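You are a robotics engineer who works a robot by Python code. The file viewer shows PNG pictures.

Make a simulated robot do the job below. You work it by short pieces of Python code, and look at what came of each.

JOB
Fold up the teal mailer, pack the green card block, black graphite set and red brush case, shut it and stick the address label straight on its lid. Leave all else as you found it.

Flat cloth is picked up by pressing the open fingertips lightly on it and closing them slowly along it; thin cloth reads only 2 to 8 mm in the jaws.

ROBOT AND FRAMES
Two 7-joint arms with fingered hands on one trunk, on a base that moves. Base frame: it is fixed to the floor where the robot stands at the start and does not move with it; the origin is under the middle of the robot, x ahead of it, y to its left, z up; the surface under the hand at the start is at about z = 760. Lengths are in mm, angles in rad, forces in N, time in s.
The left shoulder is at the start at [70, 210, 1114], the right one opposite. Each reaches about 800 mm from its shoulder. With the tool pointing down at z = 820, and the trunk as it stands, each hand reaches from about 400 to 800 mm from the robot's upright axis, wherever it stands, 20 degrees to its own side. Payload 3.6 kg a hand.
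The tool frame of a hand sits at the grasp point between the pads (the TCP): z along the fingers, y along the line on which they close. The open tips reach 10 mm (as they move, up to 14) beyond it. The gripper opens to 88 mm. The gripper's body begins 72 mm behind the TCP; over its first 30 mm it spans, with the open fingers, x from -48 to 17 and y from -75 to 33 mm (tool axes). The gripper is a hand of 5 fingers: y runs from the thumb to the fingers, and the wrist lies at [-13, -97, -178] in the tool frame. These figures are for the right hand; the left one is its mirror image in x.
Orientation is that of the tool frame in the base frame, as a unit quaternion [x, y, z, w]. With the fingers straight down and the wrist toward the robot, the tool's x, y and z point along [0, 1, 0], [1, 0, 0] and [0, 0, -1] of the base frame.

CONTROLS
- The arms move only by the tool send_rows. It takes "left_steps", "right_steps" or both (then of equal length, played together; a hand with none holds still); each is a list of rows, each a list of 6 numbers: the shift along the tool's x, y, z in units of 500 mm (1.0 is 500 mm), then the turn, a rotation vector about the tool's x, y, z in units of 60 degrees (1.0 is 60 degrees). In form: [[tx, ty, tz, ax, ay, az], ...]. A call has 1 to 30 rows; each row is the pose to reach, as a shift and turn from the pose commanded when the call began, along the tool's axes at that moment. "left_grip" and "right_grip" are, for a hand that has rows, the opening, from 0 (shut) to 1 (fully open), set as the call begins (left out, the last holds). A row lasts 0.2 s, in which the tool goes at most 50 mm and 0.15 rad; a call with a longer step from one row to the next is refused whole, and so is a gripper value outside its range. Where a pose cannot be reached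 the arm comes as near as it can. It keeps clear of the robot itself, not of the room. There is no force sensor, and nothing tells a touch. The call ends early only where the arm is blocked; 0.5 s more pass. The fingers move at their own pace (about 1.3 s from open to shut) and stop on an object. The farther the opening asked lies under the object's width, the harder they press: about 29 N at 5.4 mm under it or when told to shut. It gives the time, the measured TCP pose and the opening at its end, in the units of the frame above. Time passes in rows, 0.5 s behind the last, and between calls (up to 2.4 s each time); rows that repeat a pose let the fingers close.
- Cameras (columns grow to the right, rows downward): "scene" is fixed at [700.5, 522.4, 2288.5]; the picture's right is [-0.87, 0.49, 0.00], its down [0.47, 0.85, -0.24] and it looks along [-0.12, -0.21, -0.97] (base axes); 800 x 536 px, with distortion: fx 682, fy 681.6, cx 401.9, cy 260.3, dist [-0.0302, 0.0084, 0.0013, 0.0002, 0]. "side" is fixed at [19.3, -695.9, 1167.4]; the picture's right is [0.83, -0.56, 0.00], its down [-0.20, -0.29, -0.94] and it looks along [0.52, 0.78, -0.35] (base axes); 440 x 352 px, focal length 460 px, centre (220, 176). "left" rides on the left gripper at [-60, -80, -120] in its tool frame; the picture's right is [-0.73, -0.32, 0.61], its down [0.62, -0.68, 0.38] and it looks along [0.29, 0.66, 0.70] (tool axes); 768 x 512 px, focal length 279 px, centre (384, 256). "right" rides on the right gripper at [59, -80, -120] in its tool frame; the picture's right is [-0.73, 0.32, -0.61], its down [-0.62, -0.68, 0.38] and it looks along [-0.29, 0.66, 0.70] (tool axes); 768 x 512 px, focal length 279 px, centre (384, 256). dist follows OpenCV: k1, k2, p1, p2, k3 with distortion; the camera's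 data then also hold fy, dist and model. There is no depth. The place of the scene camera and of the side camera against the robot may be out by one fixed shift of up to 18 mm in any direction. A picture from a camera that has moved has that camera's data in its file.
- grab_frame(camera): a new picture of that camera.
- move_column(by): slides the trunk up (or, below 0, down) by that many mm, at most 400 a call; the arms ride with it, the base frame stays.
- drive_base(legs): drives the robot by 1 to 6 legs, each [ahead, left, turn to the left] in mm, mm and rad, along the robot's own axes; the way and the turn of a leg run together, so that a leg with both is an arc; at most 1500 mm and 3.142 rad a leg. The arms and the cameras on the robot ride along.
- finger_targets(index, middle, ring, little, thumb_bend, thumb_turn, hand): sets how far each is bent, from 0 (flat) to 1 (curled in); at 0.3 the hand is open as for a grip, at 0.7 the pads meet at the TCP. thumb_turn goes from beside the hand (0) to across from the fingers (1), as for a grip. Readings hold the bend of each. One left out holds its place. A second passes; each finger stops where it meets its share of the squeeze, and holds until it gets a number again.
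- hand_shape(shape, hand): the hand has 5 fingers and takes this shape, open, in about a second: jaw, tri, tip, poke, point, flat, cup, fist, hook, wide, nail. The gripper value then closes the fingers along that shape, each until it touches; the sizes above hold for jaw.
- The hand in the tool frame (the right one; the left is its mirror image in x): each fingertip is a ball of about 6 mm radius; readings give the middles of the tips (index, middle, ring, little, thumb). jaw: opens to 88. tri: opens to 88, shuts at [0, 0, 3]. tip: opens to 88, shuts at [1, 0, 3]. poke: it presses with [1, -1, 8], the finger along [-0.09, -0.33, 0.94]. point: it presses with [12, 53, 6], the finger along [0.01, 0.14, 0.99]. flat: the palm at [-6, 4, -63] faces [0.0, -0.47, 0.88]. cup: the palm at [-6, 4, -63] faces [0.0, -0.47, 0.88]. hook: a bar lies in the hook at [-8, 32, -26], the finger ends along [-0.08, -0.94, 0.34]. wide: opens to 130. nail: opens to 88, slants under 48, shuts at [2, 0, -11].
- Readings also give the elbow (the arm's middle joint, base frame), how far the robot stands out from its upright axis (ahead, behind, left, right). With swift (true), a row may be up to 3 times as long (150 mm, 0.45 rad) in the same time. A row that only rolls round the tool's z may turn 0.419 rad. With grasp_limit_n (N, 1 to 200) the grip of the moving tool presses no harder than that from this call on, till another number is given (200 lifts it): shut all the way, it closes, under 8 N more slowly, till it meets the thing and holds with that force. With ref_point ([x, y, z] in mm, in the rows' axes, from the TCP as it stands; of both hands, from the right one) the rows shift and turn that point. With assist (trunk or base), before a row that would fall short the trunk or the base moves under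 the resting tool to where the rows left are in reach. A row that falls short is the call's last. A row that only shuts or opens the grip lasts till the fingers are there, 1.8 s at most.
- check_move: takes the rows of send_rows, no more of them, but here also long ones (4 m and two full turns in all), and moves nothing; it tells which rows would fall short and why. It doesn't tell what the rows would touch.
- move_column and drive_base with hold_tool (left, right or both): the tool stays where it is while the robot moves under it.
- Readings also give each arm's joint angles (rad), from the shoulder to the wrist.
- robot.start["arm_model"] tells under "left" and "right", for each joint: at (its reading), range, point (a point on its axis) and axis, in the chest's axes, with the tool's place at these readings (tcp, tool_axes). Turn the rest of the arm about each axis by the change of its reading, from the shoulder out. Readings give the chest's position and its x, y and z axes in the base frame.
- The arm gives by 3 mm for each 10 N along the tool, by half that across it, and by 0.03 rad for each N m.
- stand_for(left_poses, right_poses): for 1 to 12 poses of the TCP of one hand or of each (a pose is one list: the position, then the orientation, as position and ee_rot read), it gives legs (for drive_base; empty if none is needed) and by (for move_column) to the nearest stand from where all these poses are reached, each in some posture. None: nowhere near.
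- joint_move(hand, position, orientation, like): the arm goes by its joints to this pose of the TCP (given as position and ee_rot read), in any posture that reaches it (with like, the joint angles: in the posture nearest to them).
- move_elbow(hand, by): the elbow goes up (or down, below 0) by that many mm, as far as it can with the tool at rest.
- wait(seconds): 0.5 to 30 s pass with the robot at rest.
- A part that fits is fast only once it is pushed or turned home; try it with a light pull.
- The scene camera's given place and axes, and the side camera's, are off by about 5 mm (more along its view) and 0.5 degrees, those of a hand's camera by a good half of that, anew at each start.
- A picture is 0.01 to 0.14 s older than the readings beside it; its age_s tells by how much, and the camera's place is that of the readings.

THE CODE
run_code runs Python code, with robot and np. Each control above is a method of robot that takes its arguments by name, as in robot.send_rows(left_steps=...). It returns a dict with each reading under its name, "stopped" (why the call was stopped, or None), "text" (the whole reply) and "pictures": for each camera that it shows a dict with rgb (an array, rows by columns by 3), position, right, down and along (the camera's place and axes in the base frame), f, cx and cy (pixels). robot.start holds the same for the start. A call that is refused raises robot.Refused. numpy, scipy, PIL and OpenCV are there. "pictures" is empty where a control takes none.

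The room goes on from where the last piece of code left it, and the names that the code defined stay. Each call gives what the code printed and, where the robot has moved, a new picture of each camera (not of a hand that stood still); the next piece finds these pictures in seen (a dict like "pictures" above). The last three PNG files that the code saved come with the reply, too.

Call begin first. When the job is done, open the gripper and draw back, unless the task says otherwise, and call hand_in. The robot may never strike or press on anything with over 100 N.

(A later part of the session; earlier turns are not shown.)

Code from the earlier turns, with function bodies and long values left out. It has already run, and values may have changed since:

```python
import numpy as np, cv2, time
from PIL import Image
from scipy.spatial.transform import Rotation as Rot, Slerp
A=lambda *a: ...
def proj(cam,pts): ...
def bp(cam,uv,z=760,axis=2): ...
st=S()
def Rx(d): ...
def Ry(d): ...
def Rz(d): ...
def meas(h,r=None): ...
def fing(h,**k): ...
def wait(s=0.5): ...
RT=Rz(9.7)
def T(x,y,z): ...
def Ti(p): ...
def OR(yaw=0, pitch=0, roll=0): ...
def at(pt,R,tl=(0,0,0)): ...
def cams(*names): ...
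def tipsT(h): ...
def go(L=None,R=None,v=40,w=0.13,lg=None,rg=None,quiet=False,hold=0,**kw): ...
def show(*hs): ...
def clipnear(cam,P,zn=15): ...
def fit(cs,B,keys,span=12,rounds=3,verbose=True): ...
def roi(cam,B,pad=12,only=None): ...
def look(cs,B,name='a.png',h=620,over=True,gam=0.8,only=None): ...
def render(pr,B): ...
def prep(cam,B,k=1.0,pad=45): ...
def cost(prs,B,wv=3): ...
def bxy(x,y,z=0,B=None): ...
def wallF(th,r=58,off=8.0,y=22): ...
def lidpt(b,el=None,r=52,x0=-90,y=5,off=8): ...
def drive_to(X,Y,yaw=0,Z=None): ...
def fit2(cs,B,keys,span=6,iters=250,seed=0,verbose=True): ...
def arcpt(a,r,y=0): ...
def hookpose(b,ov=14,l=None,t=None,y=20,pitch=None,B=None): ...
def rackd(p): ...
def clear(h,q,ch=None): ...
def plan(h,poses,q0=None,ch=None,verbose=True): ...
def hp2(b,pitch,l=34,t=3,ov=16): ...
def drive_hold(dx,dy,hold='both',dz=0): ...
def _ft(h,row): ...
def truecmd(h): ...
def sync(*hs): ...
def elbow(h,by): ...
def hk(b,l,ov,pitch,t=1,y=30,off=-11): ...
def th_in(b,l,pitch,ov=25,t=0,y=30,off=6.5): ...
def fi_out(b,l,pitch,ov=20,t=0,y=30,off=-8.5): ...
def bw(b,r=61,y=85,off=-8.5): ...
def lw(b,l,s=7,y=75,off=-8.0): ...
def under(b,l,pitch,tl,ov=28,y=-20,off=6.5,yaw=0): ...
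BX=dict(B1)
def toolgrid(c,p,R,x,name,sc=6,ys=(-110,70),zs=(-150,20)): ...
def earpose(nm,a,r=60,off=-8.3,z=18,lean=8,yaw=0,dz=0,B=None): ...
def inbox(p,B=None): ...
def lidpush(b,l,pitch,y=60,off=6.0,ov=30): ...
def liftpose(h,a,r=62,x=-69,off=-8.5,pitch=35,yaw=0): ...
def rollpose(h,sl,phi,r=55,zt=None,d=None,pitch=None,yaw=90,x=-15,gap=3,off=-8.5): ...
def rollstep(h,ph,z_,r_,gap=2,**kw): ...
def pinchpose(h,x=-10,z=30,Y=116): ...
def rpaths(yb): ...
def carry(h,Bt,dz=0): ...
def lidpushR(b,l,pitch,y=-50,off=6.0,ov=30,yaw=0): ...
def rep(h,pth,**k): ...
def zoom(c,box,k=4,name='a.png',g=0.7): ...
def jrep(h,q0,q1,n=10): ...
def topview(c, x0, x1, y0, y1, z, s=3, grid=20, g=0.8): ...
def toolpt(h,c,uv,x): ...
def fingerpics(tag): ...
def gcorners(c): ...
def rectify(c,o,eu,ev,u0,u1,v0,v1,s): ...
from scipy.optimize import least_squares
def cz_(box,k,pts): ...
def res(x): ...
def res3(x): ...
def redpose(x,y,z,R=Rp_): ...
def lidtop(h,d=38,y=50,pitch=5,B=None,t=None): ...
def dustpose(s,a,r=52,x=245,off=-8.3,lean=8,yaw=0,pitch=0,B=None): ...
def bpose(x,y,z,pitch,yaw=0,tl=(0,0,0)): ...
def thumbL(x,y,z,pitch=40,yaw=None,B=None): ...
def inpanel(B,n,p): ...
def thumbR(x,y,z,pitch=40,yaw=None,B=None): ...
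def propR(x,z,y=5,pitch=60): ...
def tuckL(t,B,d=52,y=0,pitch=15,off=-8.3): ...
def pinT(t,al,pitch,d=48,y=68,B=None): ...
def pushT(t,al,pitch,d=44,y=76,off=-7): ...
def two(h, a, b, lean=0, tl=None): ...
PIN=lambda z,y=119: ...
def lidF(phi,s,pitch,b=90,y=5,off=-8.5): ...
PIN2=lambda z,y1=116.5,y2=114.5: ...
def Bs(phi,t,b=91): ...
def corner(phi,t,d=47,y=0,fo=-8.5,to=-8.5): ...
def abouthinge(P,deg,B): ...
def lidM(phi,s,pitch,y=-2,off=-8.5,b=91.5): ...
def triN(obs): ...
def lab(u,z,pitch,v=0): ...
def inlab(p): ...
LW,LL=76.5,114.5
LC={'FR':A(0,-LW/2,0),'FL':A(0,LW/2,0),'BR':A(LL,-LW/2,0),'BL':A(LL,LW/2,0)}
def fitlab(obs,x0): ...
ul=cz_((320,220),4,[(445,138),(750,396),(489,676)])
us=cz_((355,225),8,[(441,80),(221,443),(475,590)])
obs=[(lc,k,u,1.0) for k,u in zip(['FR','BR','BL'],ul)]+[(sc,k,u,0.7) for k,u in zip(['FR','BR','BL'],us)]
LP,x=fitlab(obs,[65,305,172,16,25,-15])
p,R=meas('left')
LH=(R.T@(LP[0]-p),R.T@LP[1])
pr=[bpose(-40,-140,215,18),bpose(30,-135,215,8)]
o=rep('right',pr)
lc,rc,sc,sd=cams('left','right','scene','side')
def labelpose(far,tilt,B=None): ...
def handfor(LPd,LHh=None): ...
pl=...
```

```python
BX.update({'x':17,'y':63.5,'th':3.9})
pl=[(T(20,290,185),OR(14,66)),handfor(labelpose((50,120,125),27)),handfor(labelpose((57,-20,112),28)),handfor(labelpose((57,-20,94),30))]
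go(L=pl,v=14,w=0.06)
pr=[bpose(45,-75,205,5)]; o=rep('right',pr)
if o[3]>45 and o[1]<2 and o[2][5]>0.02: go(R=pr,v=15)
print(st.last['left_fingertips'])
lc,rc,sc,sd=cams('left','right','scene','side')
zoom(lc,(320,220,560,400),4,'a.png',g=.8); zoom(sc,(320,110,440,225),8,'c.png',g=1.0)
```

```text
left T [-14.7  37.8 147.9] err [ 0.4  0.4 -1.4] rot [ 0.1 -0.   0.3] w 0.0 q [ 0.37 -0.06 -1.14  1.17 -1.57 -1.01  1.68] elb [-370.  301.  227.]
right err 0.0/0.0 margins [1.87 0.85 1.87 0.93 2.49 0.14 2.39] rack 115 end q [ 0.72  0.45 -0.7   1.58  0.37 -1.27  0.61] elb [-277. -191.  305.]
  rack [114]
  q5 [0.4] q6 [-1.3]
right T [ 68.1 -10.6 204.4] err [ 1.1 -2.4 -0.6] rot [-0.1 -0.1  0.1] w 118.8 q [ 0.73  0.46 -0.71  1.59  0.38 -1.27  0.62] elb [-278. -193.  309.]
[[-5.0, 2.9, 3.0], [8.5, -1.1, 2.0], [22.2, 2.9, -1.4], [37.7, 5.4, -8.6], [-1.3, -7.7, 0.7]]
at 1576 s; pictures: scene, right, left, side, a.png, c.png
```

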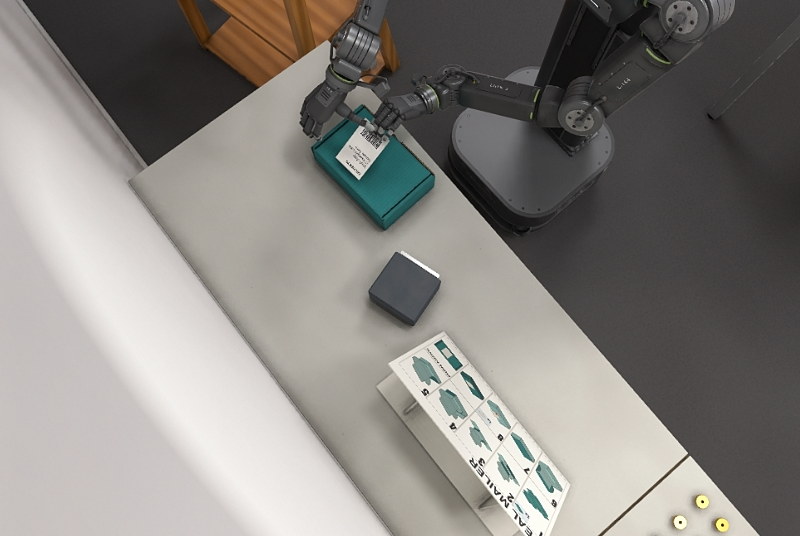

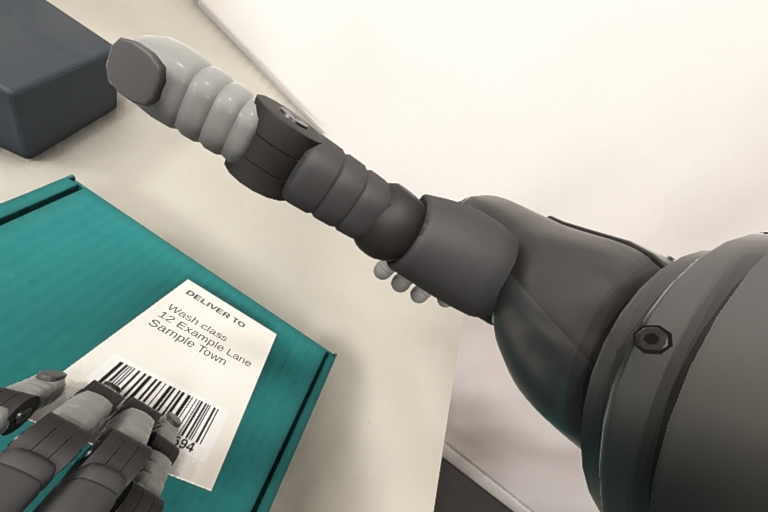

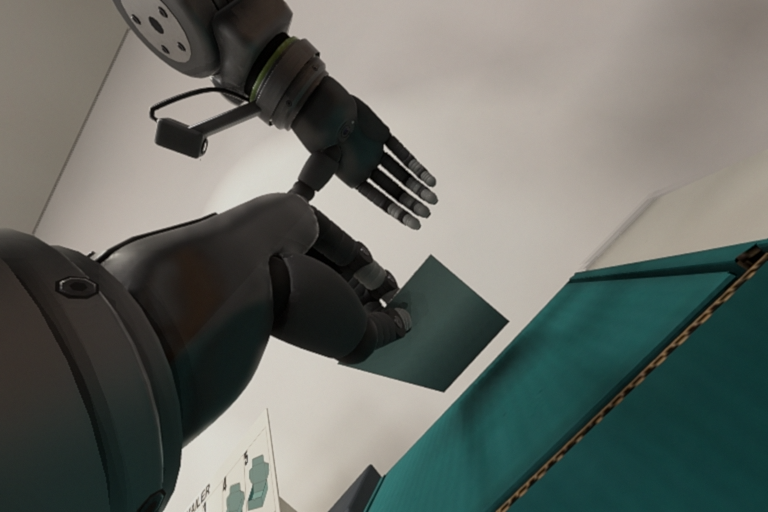

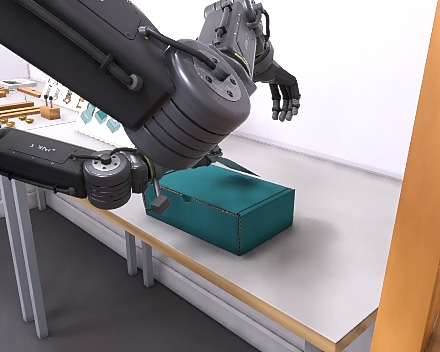

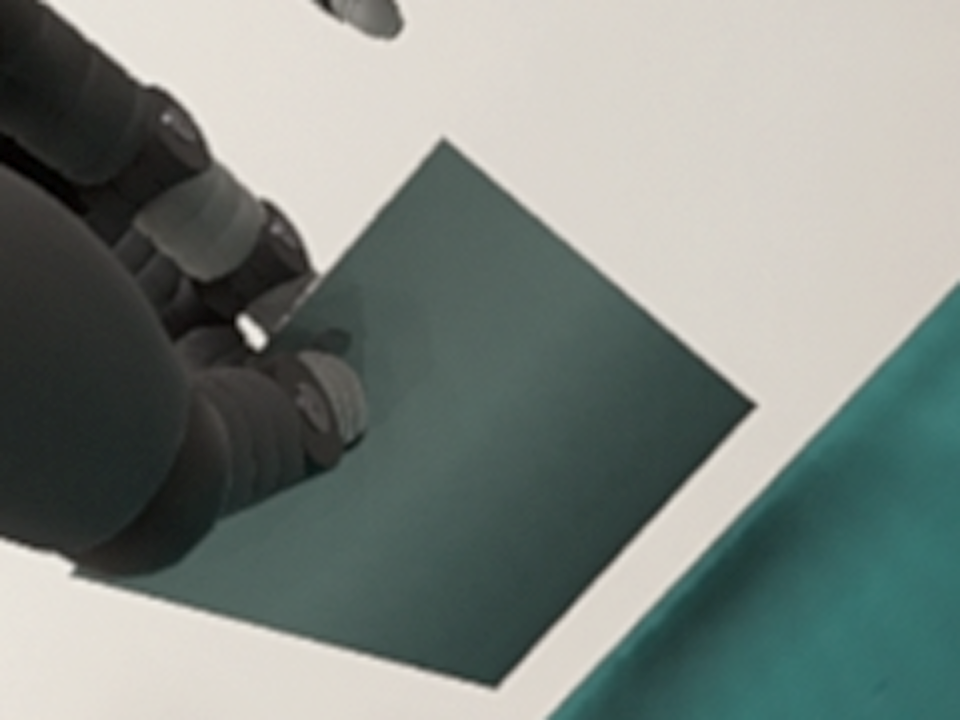

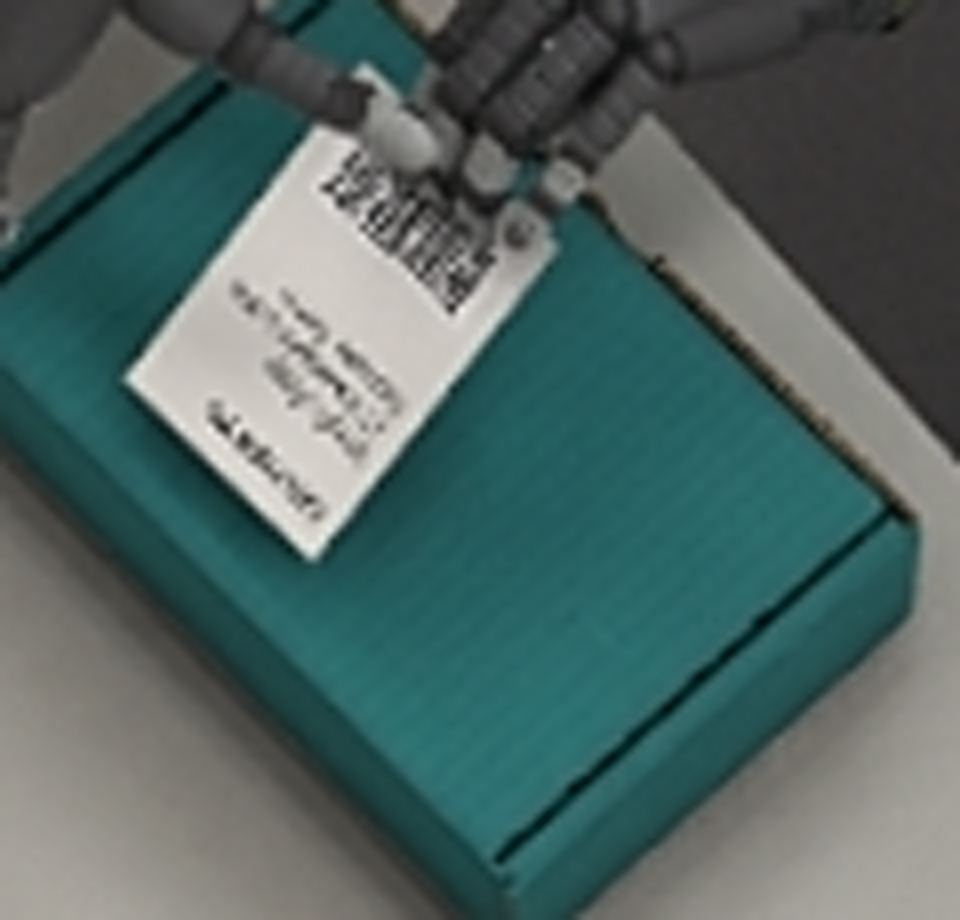

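```python
def refine(c,uv,w=3):
    g=cv2.cvtColor(c['rgb'],cv2.COLOR_RGB2GRAY); p=np.array([[uv]],np.float32)
    cv2.cornerSubPix(g,p,(w,w),(-1,-1),(3,40,0.01)); q=p[0,0].astype(float)
    return q if np.linalg.norm(q-np.array(uv))<2 else np.array(uv,float)
ul=cz_((320,220),4,[(444,136),(757,405),(497,690),(68,574)]); us=cz_((320,110),8,[(362,62),(123,379),(314,564),(560,244)])
ur=[refine(rc,u) for u in [(211.5,490.5),(276.5,334),(187.5,278.5)]]; print(ur)
obs=[(lc,k,u,1.0) for k,u in zip(['FR','BR','BL','FL'],ul)]+[(sc,k,u,0.7) for k,u in zip(['FR','BR','BL','FL'],us)]+[(rc,k,u,1.0) for k,u in zip(['FR','BR','BL'],ur)]
LP,x=fitlab(obs,[-25,40,150,4,30,0])
print({k:np.round(inbox(LP[0]+LP[1]@v),1) for k,v in LC.items()})
for c,nm in ((rc,'r'),):
    for uv in [(77.5,183.5),(328,352.5),(256,508)]: print(nm,np.round(inbox(bp(c,uv,T(0,0,78)[2])),1))
for uv in cz_((320,110),8,[(497,864),(890,507),(0,280),(335,0)]): print('s',np.round(inbox(bp(sc,uv,T(0,0,78)[2])),1))
zoom(rc,(0,150,360,512),3,'a.png',g=1);
```

```text
[array([210.71, 490.76]), array([276.36, 333.99]), array([187.62, 278.6 ])]
front-mid [-21.4  40.  150.7] yaw,pitch,roll [ 4.9 31.7  0. ] res [-0.2  0.7 -0.3  0.6 -1.3  0.4 -0.5  0.5  0.4  0.6  0.3  0.8  0.1  0.8  0.2  1.   1.1  0.4  0.5  0.8  1.1  1. ]
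{'FR': array([-39.3, -59. , 150.7]), 'FL': array([-40.6,  17.5, 150.7]), 'BR': array([ 58.1, -57.3,  90.5]), 'BL': array([56.8, 19.2, 90.5])}
r [ 76.2 117.9  78. ]
r [  75.7 -109.5   78. ]
r [ -38.  -109.5   78. ]
s [ 75.1 112.5  78. ]
s [-75.7 111.2  78. ]
s [  59.7 -111.4   78. ]
s [ -67.5 -110.    78. ]
at 1576 s; pictures: a.png
```

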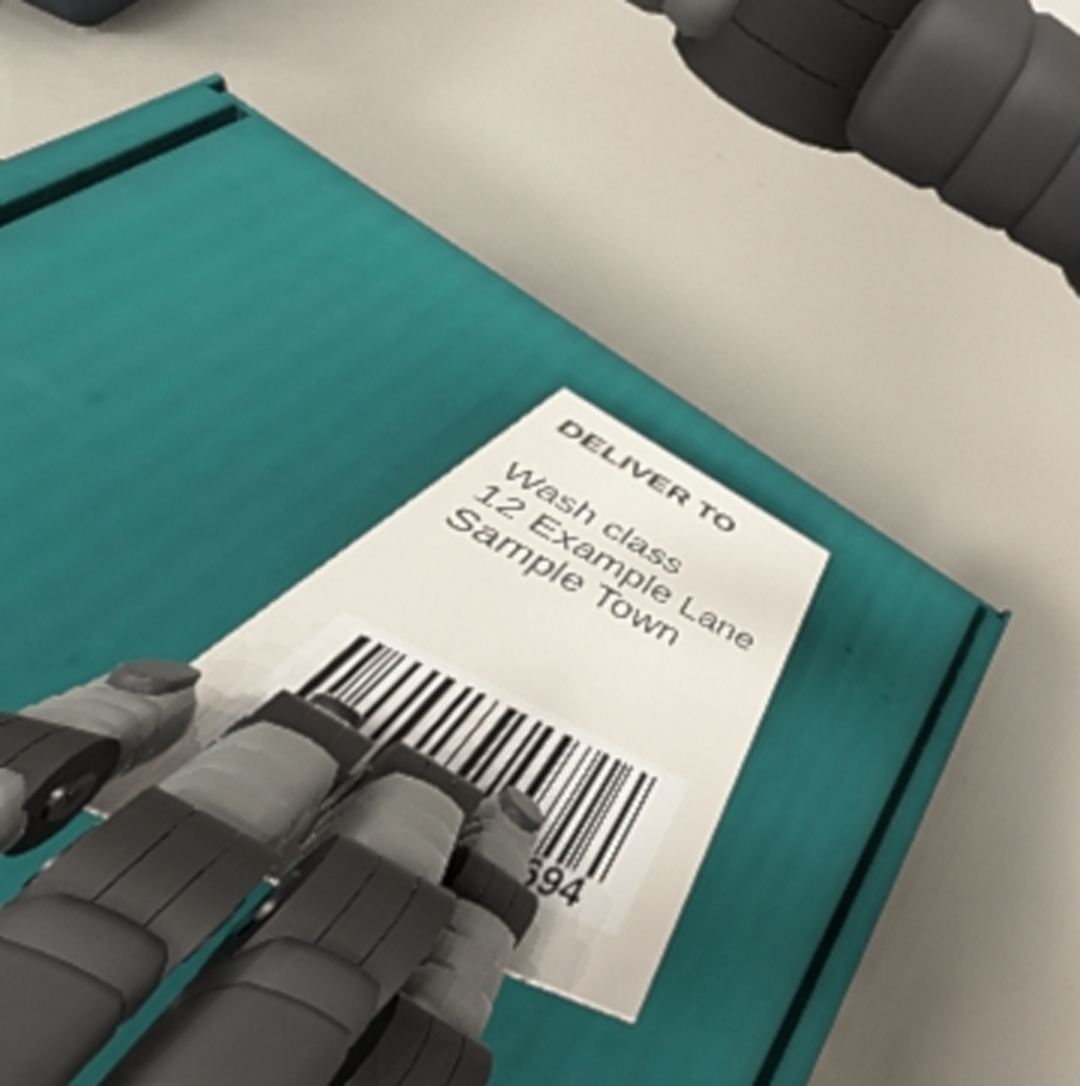

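```python
p,R=meas('left'); LH=(R.T@(LP[0]-p),R.T@LP[1])
go(L=[handfor(labelpose((57,-20,86),31.5)),handfor(labelpose((57,-20,81),31.5))],v=3)
lc,rc,sc,sd=cams('left','right','scene','side')
def autolab(cs,LPg,keys=None,verbose=True):
    obs=[]
    for c,ks,w in cs:
        for k in ks:
            g=proj(c,(LPg[0]+LPg[1]@LC[k])[None])[0]
            im=cv2.cvtColor(c['rgb'],cv2.COLOR_RGB2GRAY); q=np.array([[g]],np.float32); cv2.cornerSubPix(im,q,(4,4),(-1,-1),(3,40,0.01)); q=q[0,0].astype(float)
            if np.linalg.norm(q-g)<4 and np.linalg.norm(q-g)>1e-3: obs.append((c,k,q,w))
            else: print('skip',c.get('name'),k)
    Rr=RT.T@LPg[1]; e=Rot.from_matrix(Rr).as_euler('ZYX',degrees=True)
    LPn,x=fitlab(obs,[*Ti(LPg[0]),*e]); print({k:np.round(inbox(LPn[0]+LPn[1]@v),1) for k,v in LC.items()}); return LPn,x
p,R=meas('left')
LP,x=autolab([(lc,['FR','BR','BL'],1),(rc,['FR','BR','BL'],1),(sc,['BR','BL','FL'],.7)],(p+R@LH[0],R@LH[1]))
zoom(lc,(320,220,560,420),4,'a.png',g=.8); zoom(sd,(130,130,310,240),5,'c.png');
```

```text
left T [-13.4  39.7 139.8] err [1.9 1.2 1.6] rot [-0.2 -0.1  0. ] w 0.0 q [ 0.45 -0.03 -1.27  1.13 -1.47 -1.09  1.74] elb [-351.  309.  232.]
skip left BR
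skip left BL
skip right FR
skip scene FL
front-mid [-23.9  42.1 139.8] yaw,pitch,roll [ 3.4 30.2 -0.9] res [ 0.  -0.   0.4  0.3 -0.1 -0.1  0.4  0.4  0.4  0.6]
{'FR': array([-42.3, -56.8, 140.3]), 'FL': array([-42.2,  19.6, 139.3]), 'BR': array([ 56.7, -57.7,  82.7]), 'BL': array([56.8, 18.8, 81.7])}
at 1577 s; pictures: scene, left, side, a.png, c.png
```

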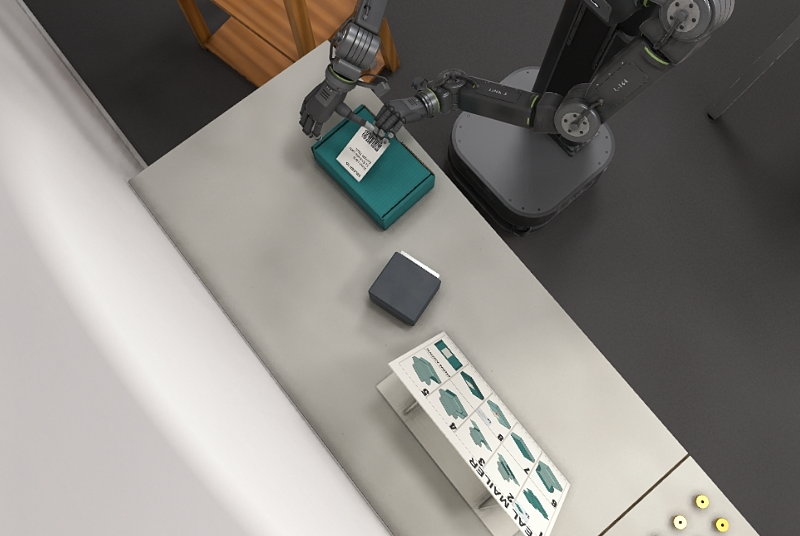

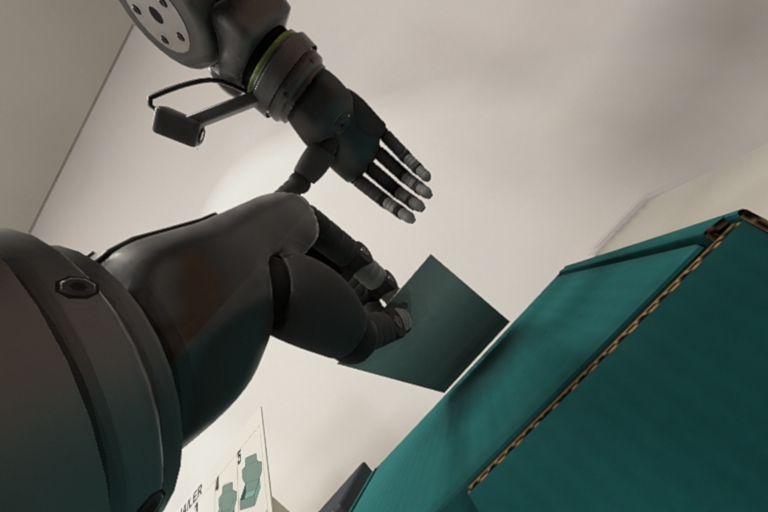

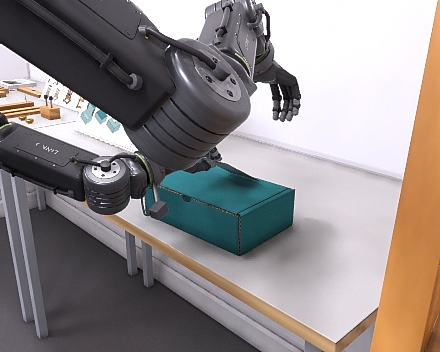

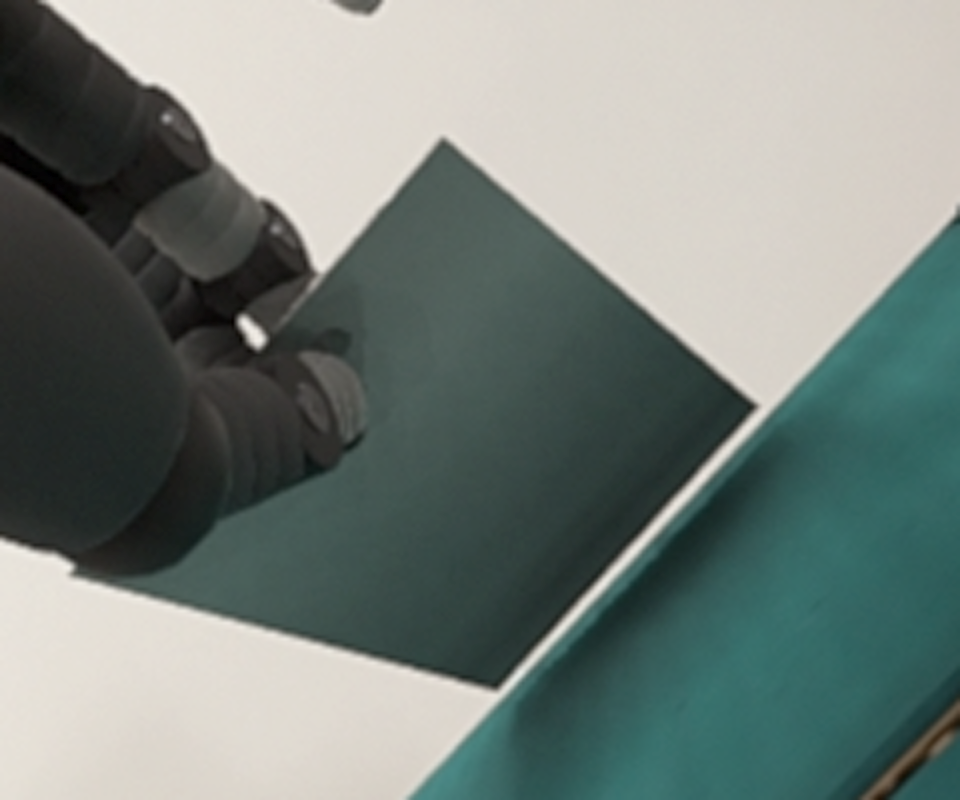

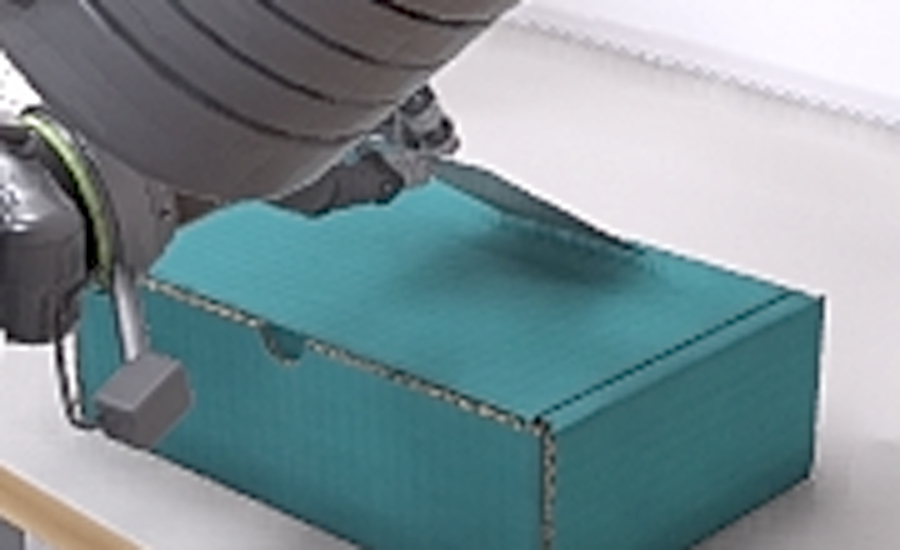

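```python
Pp=A(10,-2.5,0); Ptool=LH[0]+LH[1]@Pp
def pivot(tau,tauh,far=(56.5,-20.3,78.3)):
    L_=labelpose(far,tau); R=handfor(labelpose(far,tauh))[1]; return (L_[0]+L_[1]@Pp-R@Ptool,R)
pth=[pivot(31,31.5),pivot(26,32.5),pivot(21,34)]
rep('left',pth+[pivot(15,36),pivot(10,38)])
go(L=pth,v=3,w=0.04)
print(st.last['left_fingertips'])
lc,rc,sc,sd=cams('left','right','scene','side')
LP,x=autolab([(lc,['FR'],1),(rc,['FR','BR','BL'],1),(sc,['BR','BL','FL','FR'],.7)],labelpose((57,-20,78.5),21.5))
zoom(lc,(320,200,560,400),4,'a.png',g=.8); zoom(sd,(130,130,310,240),5,'c.png'); zoom(rc,(0,220,360,512),3,'b.png',g=1);
```

```text
left err 0.0/0.0 margins [1.56 0.35 1.29 1.04 1.38 0.33 1.24] rack 999 end q [ 0.41 -0.05 -1.27  1.08 -1.42 -1.05  1.75] elb [-362.  300.  230.]
  q5 [-1.5, -1.5, -1.5, -1.4, -1.4] q6 [-1.1, -1.1, -1.1, -1.1, -1.1]
left T [-21.8  39.  116. ] err [ 2.3  1.4 -2.4] rot [ 0.2 -0.1  0.1] w 0.0 q [ 0.5  -0.03 -1.4   1.1  -1.35 -1.16  1.77] elb [-341.  309.  238.]
[[-5.0, 2.9, 3.0], [8.5, -1.1, 2.0], [22.2, 2.9, -1.4], [37.7, 5.4, -8.6], [-1.3, -7.7, 0.7]]
skip scene FR
front-mid [-31.4  41.2 121.3] yaw,pitch,roll [ 3.3 21.9 -0.3] res [ 0.1 -0.3  0.1  0.1  0.2  0.4 -0.1 -0.3  0.4  0.4  0.3  0.6  1.   1.8]
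{'FR': array([-50.2, -57.2, 121.5]), 'FL': array([-49.5,  19.3, 121.1]), 'BR': array([ 56.1, -58.3,  78.8]), 'BL': array([56.8, 18.2, 78.4])}
at 1580 s; pictures: scene, left, side, a.png, c.png, b.png
```

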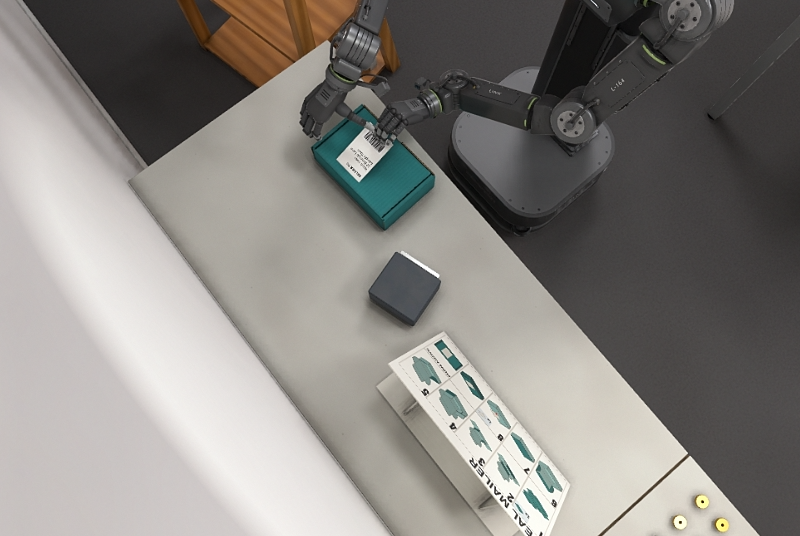

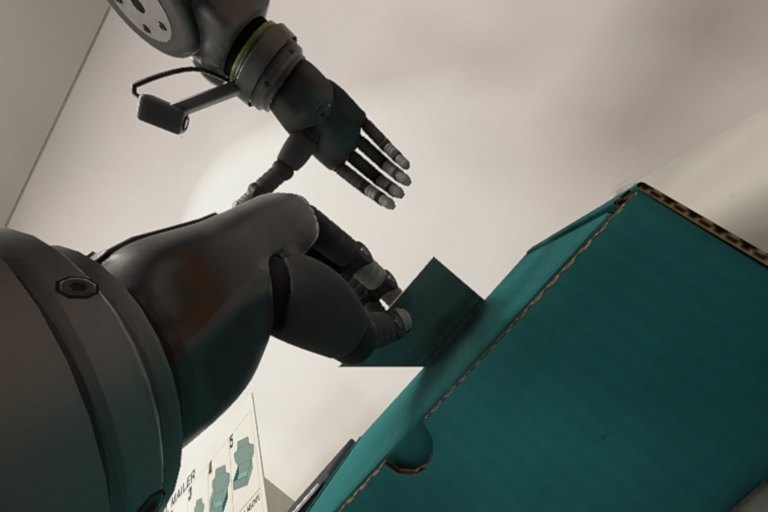

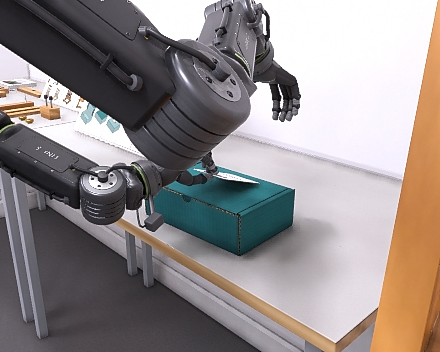

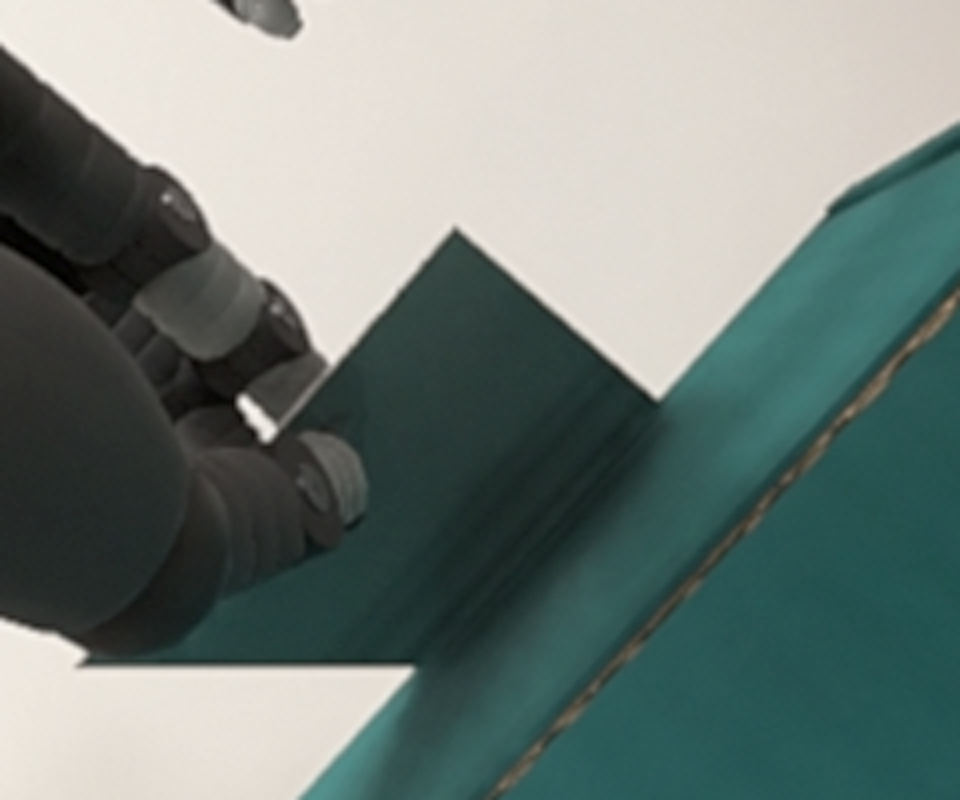

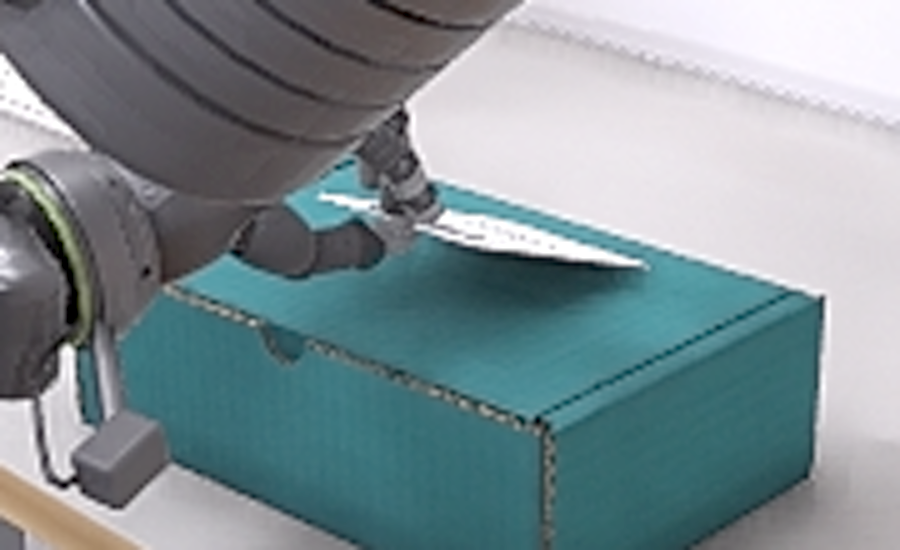

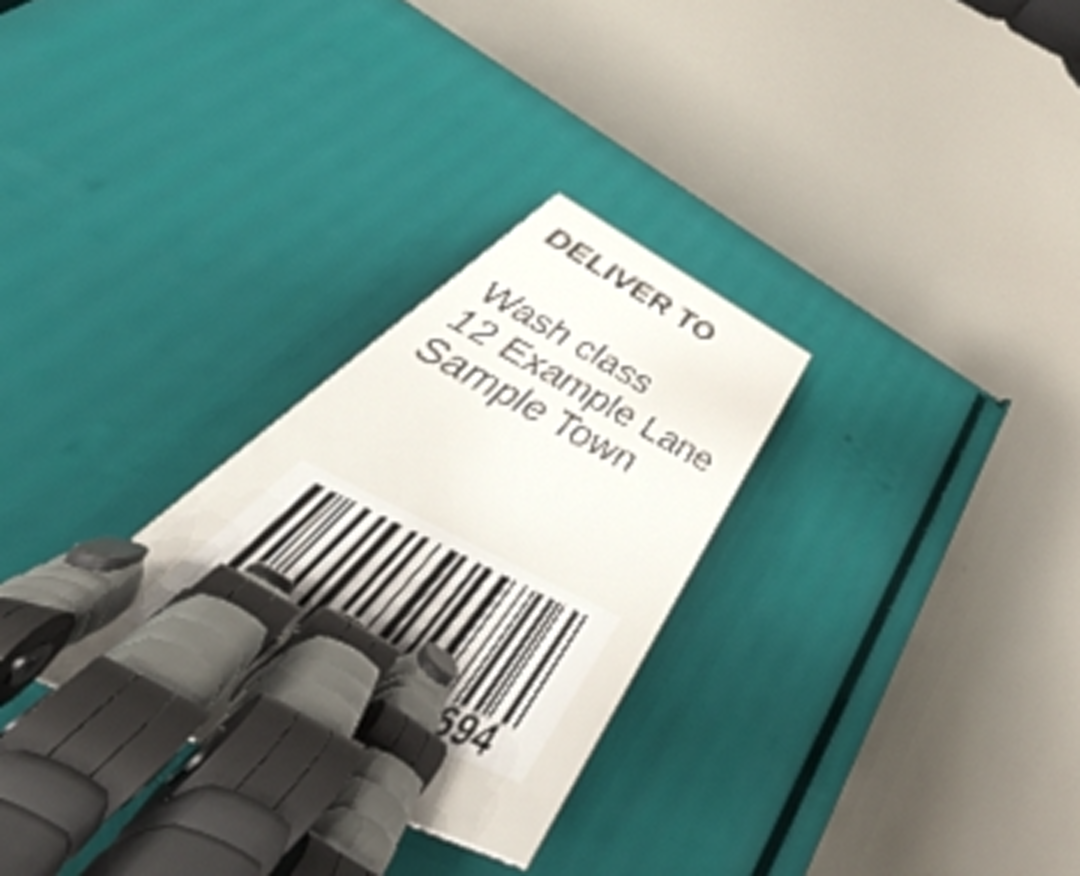

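```python
f2=(56.5,-20.6,78.3)
go(L=[pivot(17,35.5,f2),pivot(13.5,37,f2)],v=3,w=0.04)
print([np.round(inbox(T(*t)),1) for t in tipsT('left')])
lc,rc,sc,sd=cams('left','right','scene','side')
LP,x=autolab([(lc,['FR'],1),(rc,['FR','BR','BL'],1),(sc,['BR','BL','FL','FR'],.7)],labelpose((56.5,-20,78.5),14))
zoom(lc,(280,200,520,420),4,'a.png',g=.7); zoom(sd,(130,130,310,240),5,'c.png');
```

```text
left T [-27.3  37.9 104.4] err [ 0.7  0.9 -1. ] rot [ 0.2 -0.2  0.2] w 0.0 q [ 0.48 -0.03 -1.39  1.09 -1.32 -1.14  1.76] elb [-343.  306.  235.]
[array([-42.6, -28.1, 104.2]), array([-43.6, -14. , 104.1]), array([-42.4,  -1.6, 111.9]), array([-45. ,  12.9, 120.8]), array([-48.1, -21.9,  96.2])]
skip left FR
Traceback (most recent call last):
  File "code269", line 5, in <module>
    LP,x=autolab([(lc,['FR'],1),(rc,['FR','BR','BL'],1),(sc,['BR','BL','FL','FR'],.7)],labelpose((56.5,-20,78.5),14))
         ~~~~~~~^^^^^^^^^^^^^^^^^^^^^^^^^^^^^^^^^^^^^^^^^^^^^^^^^^^^^^^^^^^^^^^^^^^^^^^^^^^^^^^^^^^^^^^^^^^^^^^^^^^^^
  File "code267", line 9, in autolab
    im=cv2.cvtColor(c['rgb'],cv2.COLOR_RGB2GRAY); q=np.array([[g]],np.float32); cv2.cornerSubPix(im,q,(4,4),(-1,-1),(3,40,0.01)); q=q[0,0].astype(float)
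                                                                                ~~~~~~~~~~~~~~~~^^^^^^^^^^^^^^^^^^^^^^^^^^^^^^^^
cv2.error: OpenCV(4.12.0) /io/opencv/modules/imgproc/src/cornersubpix.cpp:99: error: (-215:Assertion failed) Rect(0, 0, src.cols, src.rows).contains(cT) in function 'cornerSubPix'
at 1581 s; pictures: scene, left, side
```

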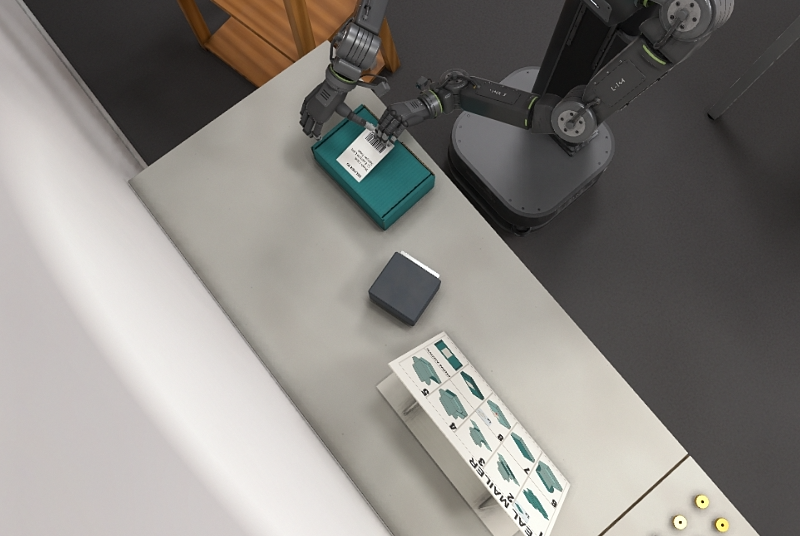

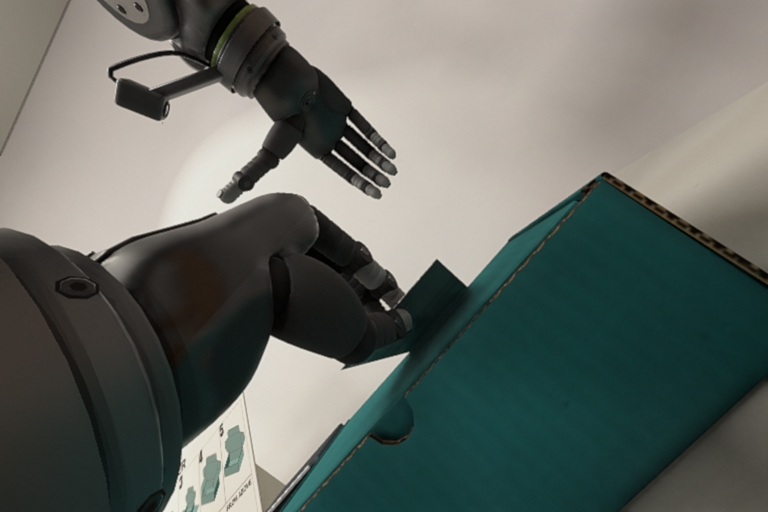

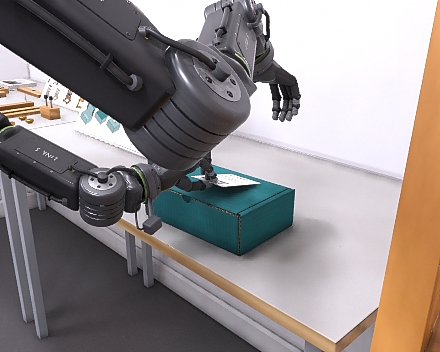

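```python
go(L=[pivot(10,38,f2)],v=3,w=0.04)
print([np.round(inbox(T(*t)),1) for t in tipsT('left')])
lc,rc,sc,sd=cams('left','right','scene','side')
LP,x=autolab([(rc,['BR','BL'],1),(sc,['BR','BL','FL','FR'],.7)],labelpose((56.5,-20,78.5),10.5))
for k in ('BR','BL'): print(k,np.round(inbox(bp(rc,refine(rc,proj(rc,(LP[0]+LP[1]@LC[k])[None])[0]),T(0,0,78.4)[2])),1))
zoom(lc,(280,200,520,420),4,'a.png',g=.7); zoom(sd,(130,130,310,240),5,'c.png')
tpR=np.array(st.last['right_fingertips']); FM=(tpR[0]+tpR[1])/2; print(tpR)
def pressR(x,y,z,pitch=0,yaw=0,roll=0):
    R=Rot.from_rotvec(RT@Rz(BX['th']+yaw)@A(np.radians(roll),0,0)).as_matrix()@OR(BX['th']+yaw,pitch); return at(A(*bxy(x,y,z)),R,FM)
for P in [pressR(54,-20,85,0,0,-5),pressR(54,-20,85,-4,0,-5)]:
    print([np.round(inbox(P[0]+P[1]@t)) for t in tpR],'cam',np.round(inbox(P[0]+P[1]@A(59,-80,-120))),'wrist',np.round(inbox(P[0]+P[1]@A(-13,-97,-178))))
p,R=meas('left'); print('left back',[np.round(inbox(p+R@A(*v))) for v in [(0,25,-30),(0,35,-72),(0,35,-109),(48,35,-109),(13,-50,-178)]])
rep('right',[pressR(60,-30,150,2,0,-3),pressR(54,-20,85,0,0,-5)]);
```

```text
left T [-28.5  36.2  98.5] err [ 0.7 -0.7 -0.7] rot [0.2 0.2 0.2] w 0.0 q [ 0.52 -0.03 -1.45  1.08 -1.24 -1.17  1.77] elb [-337.  309.  241.]
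[array([-44. , -29.7,  98.2]), array([-44.9, -15.7,  98.2]), array([-43.6,  -3.3, 105.9]), array([-46. ,  11.3, 114.9]), array([-49.6, -23.5,  90.4])]
skip scene FR
front-mid [-36.4  36.4 105.1] yaw,pitch,roll [ 5.3 13.3  1.7] res [ 0.3  0.2 -0.  -0.1  0.3  0.6  0.4  0.2  0.  -0. ]
{'FR': array([-54.4, -61.6, 104.1]), 'FL': array([-55.8,  14.8, 106.2]), 'BR': array([ 56.9, -58.8,  77.6]), 'BL': array([55.5, 17.7, 79.8])}
BR [ 56.7 -58.3  78.4]
BL [56.  17.8 78.4]
[[  5.2  28.2   3.9]
 [ -8.9  27.7   2.3]
 [-23.9  29.2   0.6]
 [-35.8  30.1  -9.8]
 [ 90.  -39.1 -75.7]]
[array([ 54., -13.,  84.]), array([ 54., -27.,  86.]), array([ 55., -42.,  89.]), array([ 56., -53., 101.]), array([-13.,  78., 155.])] cam [-54.  51. 202.] wrist [-71. -15. 266.]
[array([ 54., -13.,  84.]), array([ 54., -27.,  86.]), array([ 55., -42.,  89.]), array([ 57., -53., 101.]), array([ -7.,  79., 160.])] cam [-45.  52. 210.] wrist [-58. -15. 275.]
left back [array([-59., -30., 135.]), array([-89., -31., 166.]), array([-120.,  -31.,  187.]), array([-113.,   16.,  196.]), array([-221.,    4.,  158.])]
right err 0.0/0.0 margins [1.81 0.67 1.7  1.03 2.62 0.15 2.28] rack 146 end q [ 0.66  0.27 -0.87  1.32  0.17 -1.15  0.72] elb [-283. -136.  278.]
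  rack [146, 168]
  q5 [0.2, 0.2] q6 [-1.3, -1.2]
at 1582 s; pictures: scene, left, side, a.png, c.png
```

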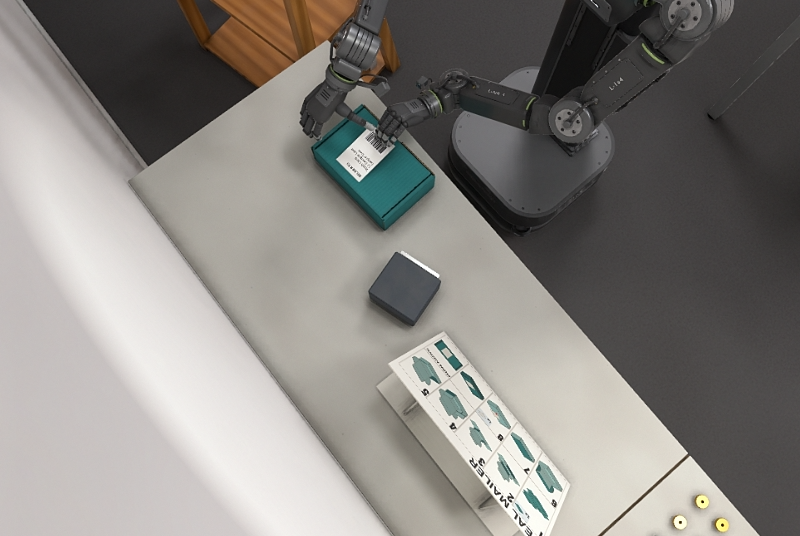

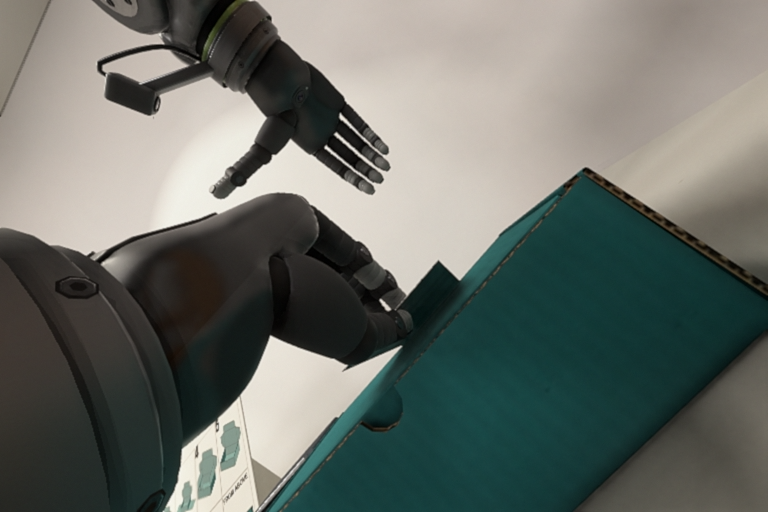

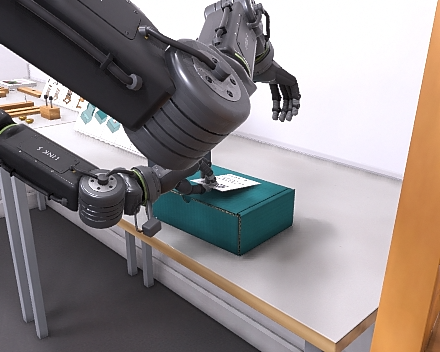

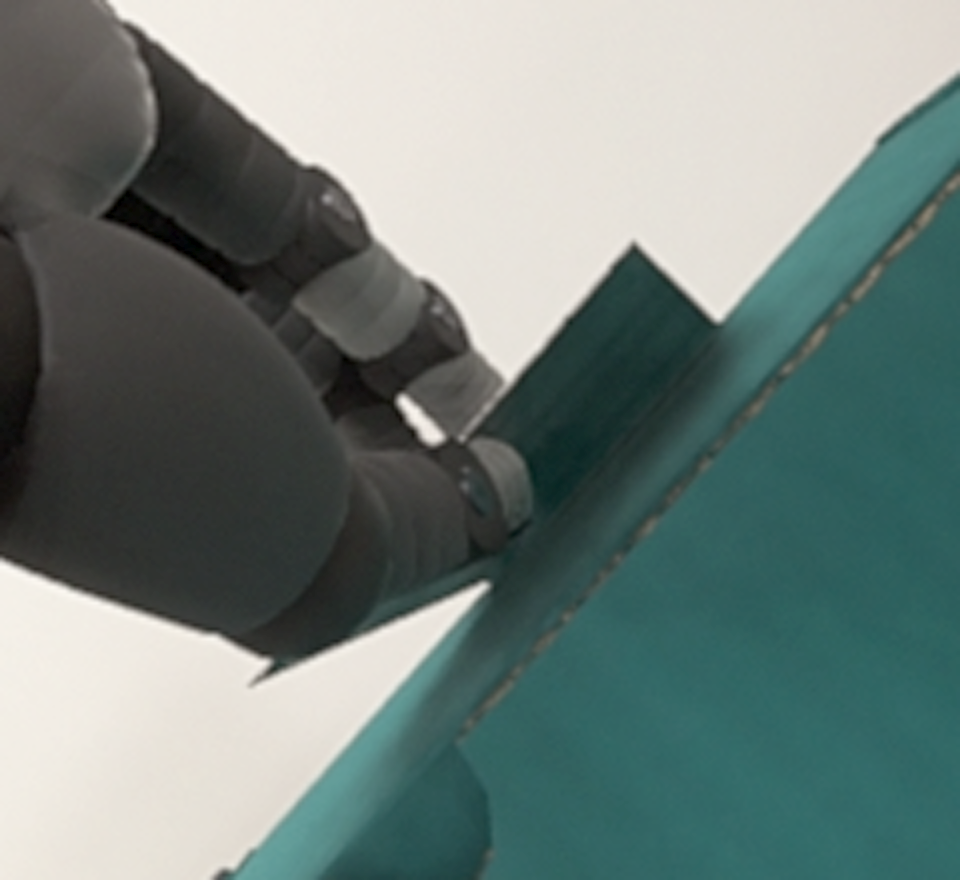

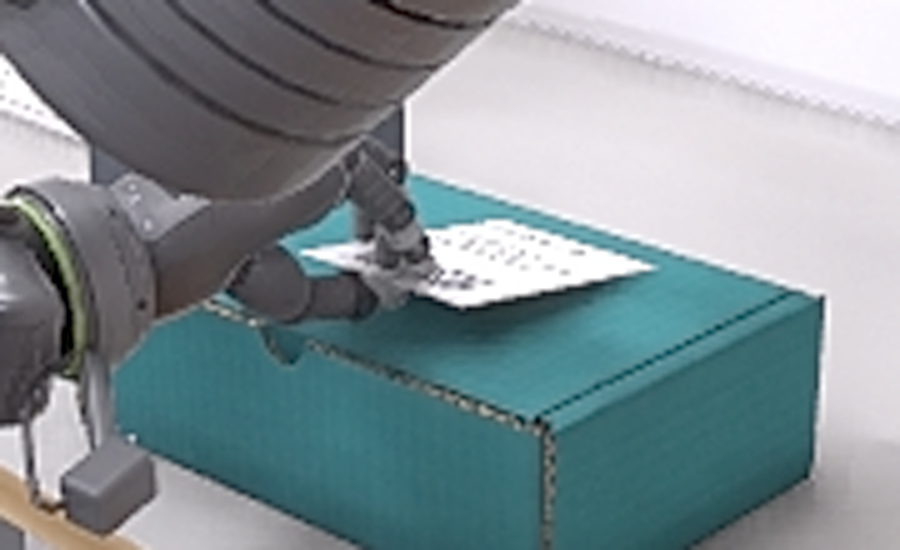

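```python
pr=[pressR(62,-35,150,0,8,5),pressR(52.5,-20,100,-2,8,6),pressR(52.5,-20,88,-2,8,6)]
rep('right',pr)
go(R=pr,v=12)
print([np.round(inbox(T(*t)),1) for t in tipsT('right')[:3]])
lc,rc,sc,sd=cams('left','right','scene','side'); zoom(sd,(130,130,310,240),5,'c.png');
```

```text
right err 0.0/0.0 margins [1.8  0.75 1.78 1.06 2.34 0.27 2.51] rack 128 end q [ 0.65  0.35 -0.78  1.32  0.49 -1.02  0.49] elb [-288. -160.  281.]
  rack [127, 144, 147]
  q5 [0.5, 0.5, 0.5] q6 [-1.1, -1.1, -1.0]
right T [44.6 42.7 95. ] err [ 1.4 -0.1  2.8] rot [-0.   0.  -0.3] w 118.8 q [ 0.64  0.35 -0.77  1.34  0.48 -1.03  0.48] elb [-288. -159.  278.]
[array([ 53.2, -13.3,  90.7]), array([ 54.6, -27.4,  90.8]), array([ 58.2, -42.1,  90.9])]
at 1585 s; pictures: scene, right, side, c.png
```

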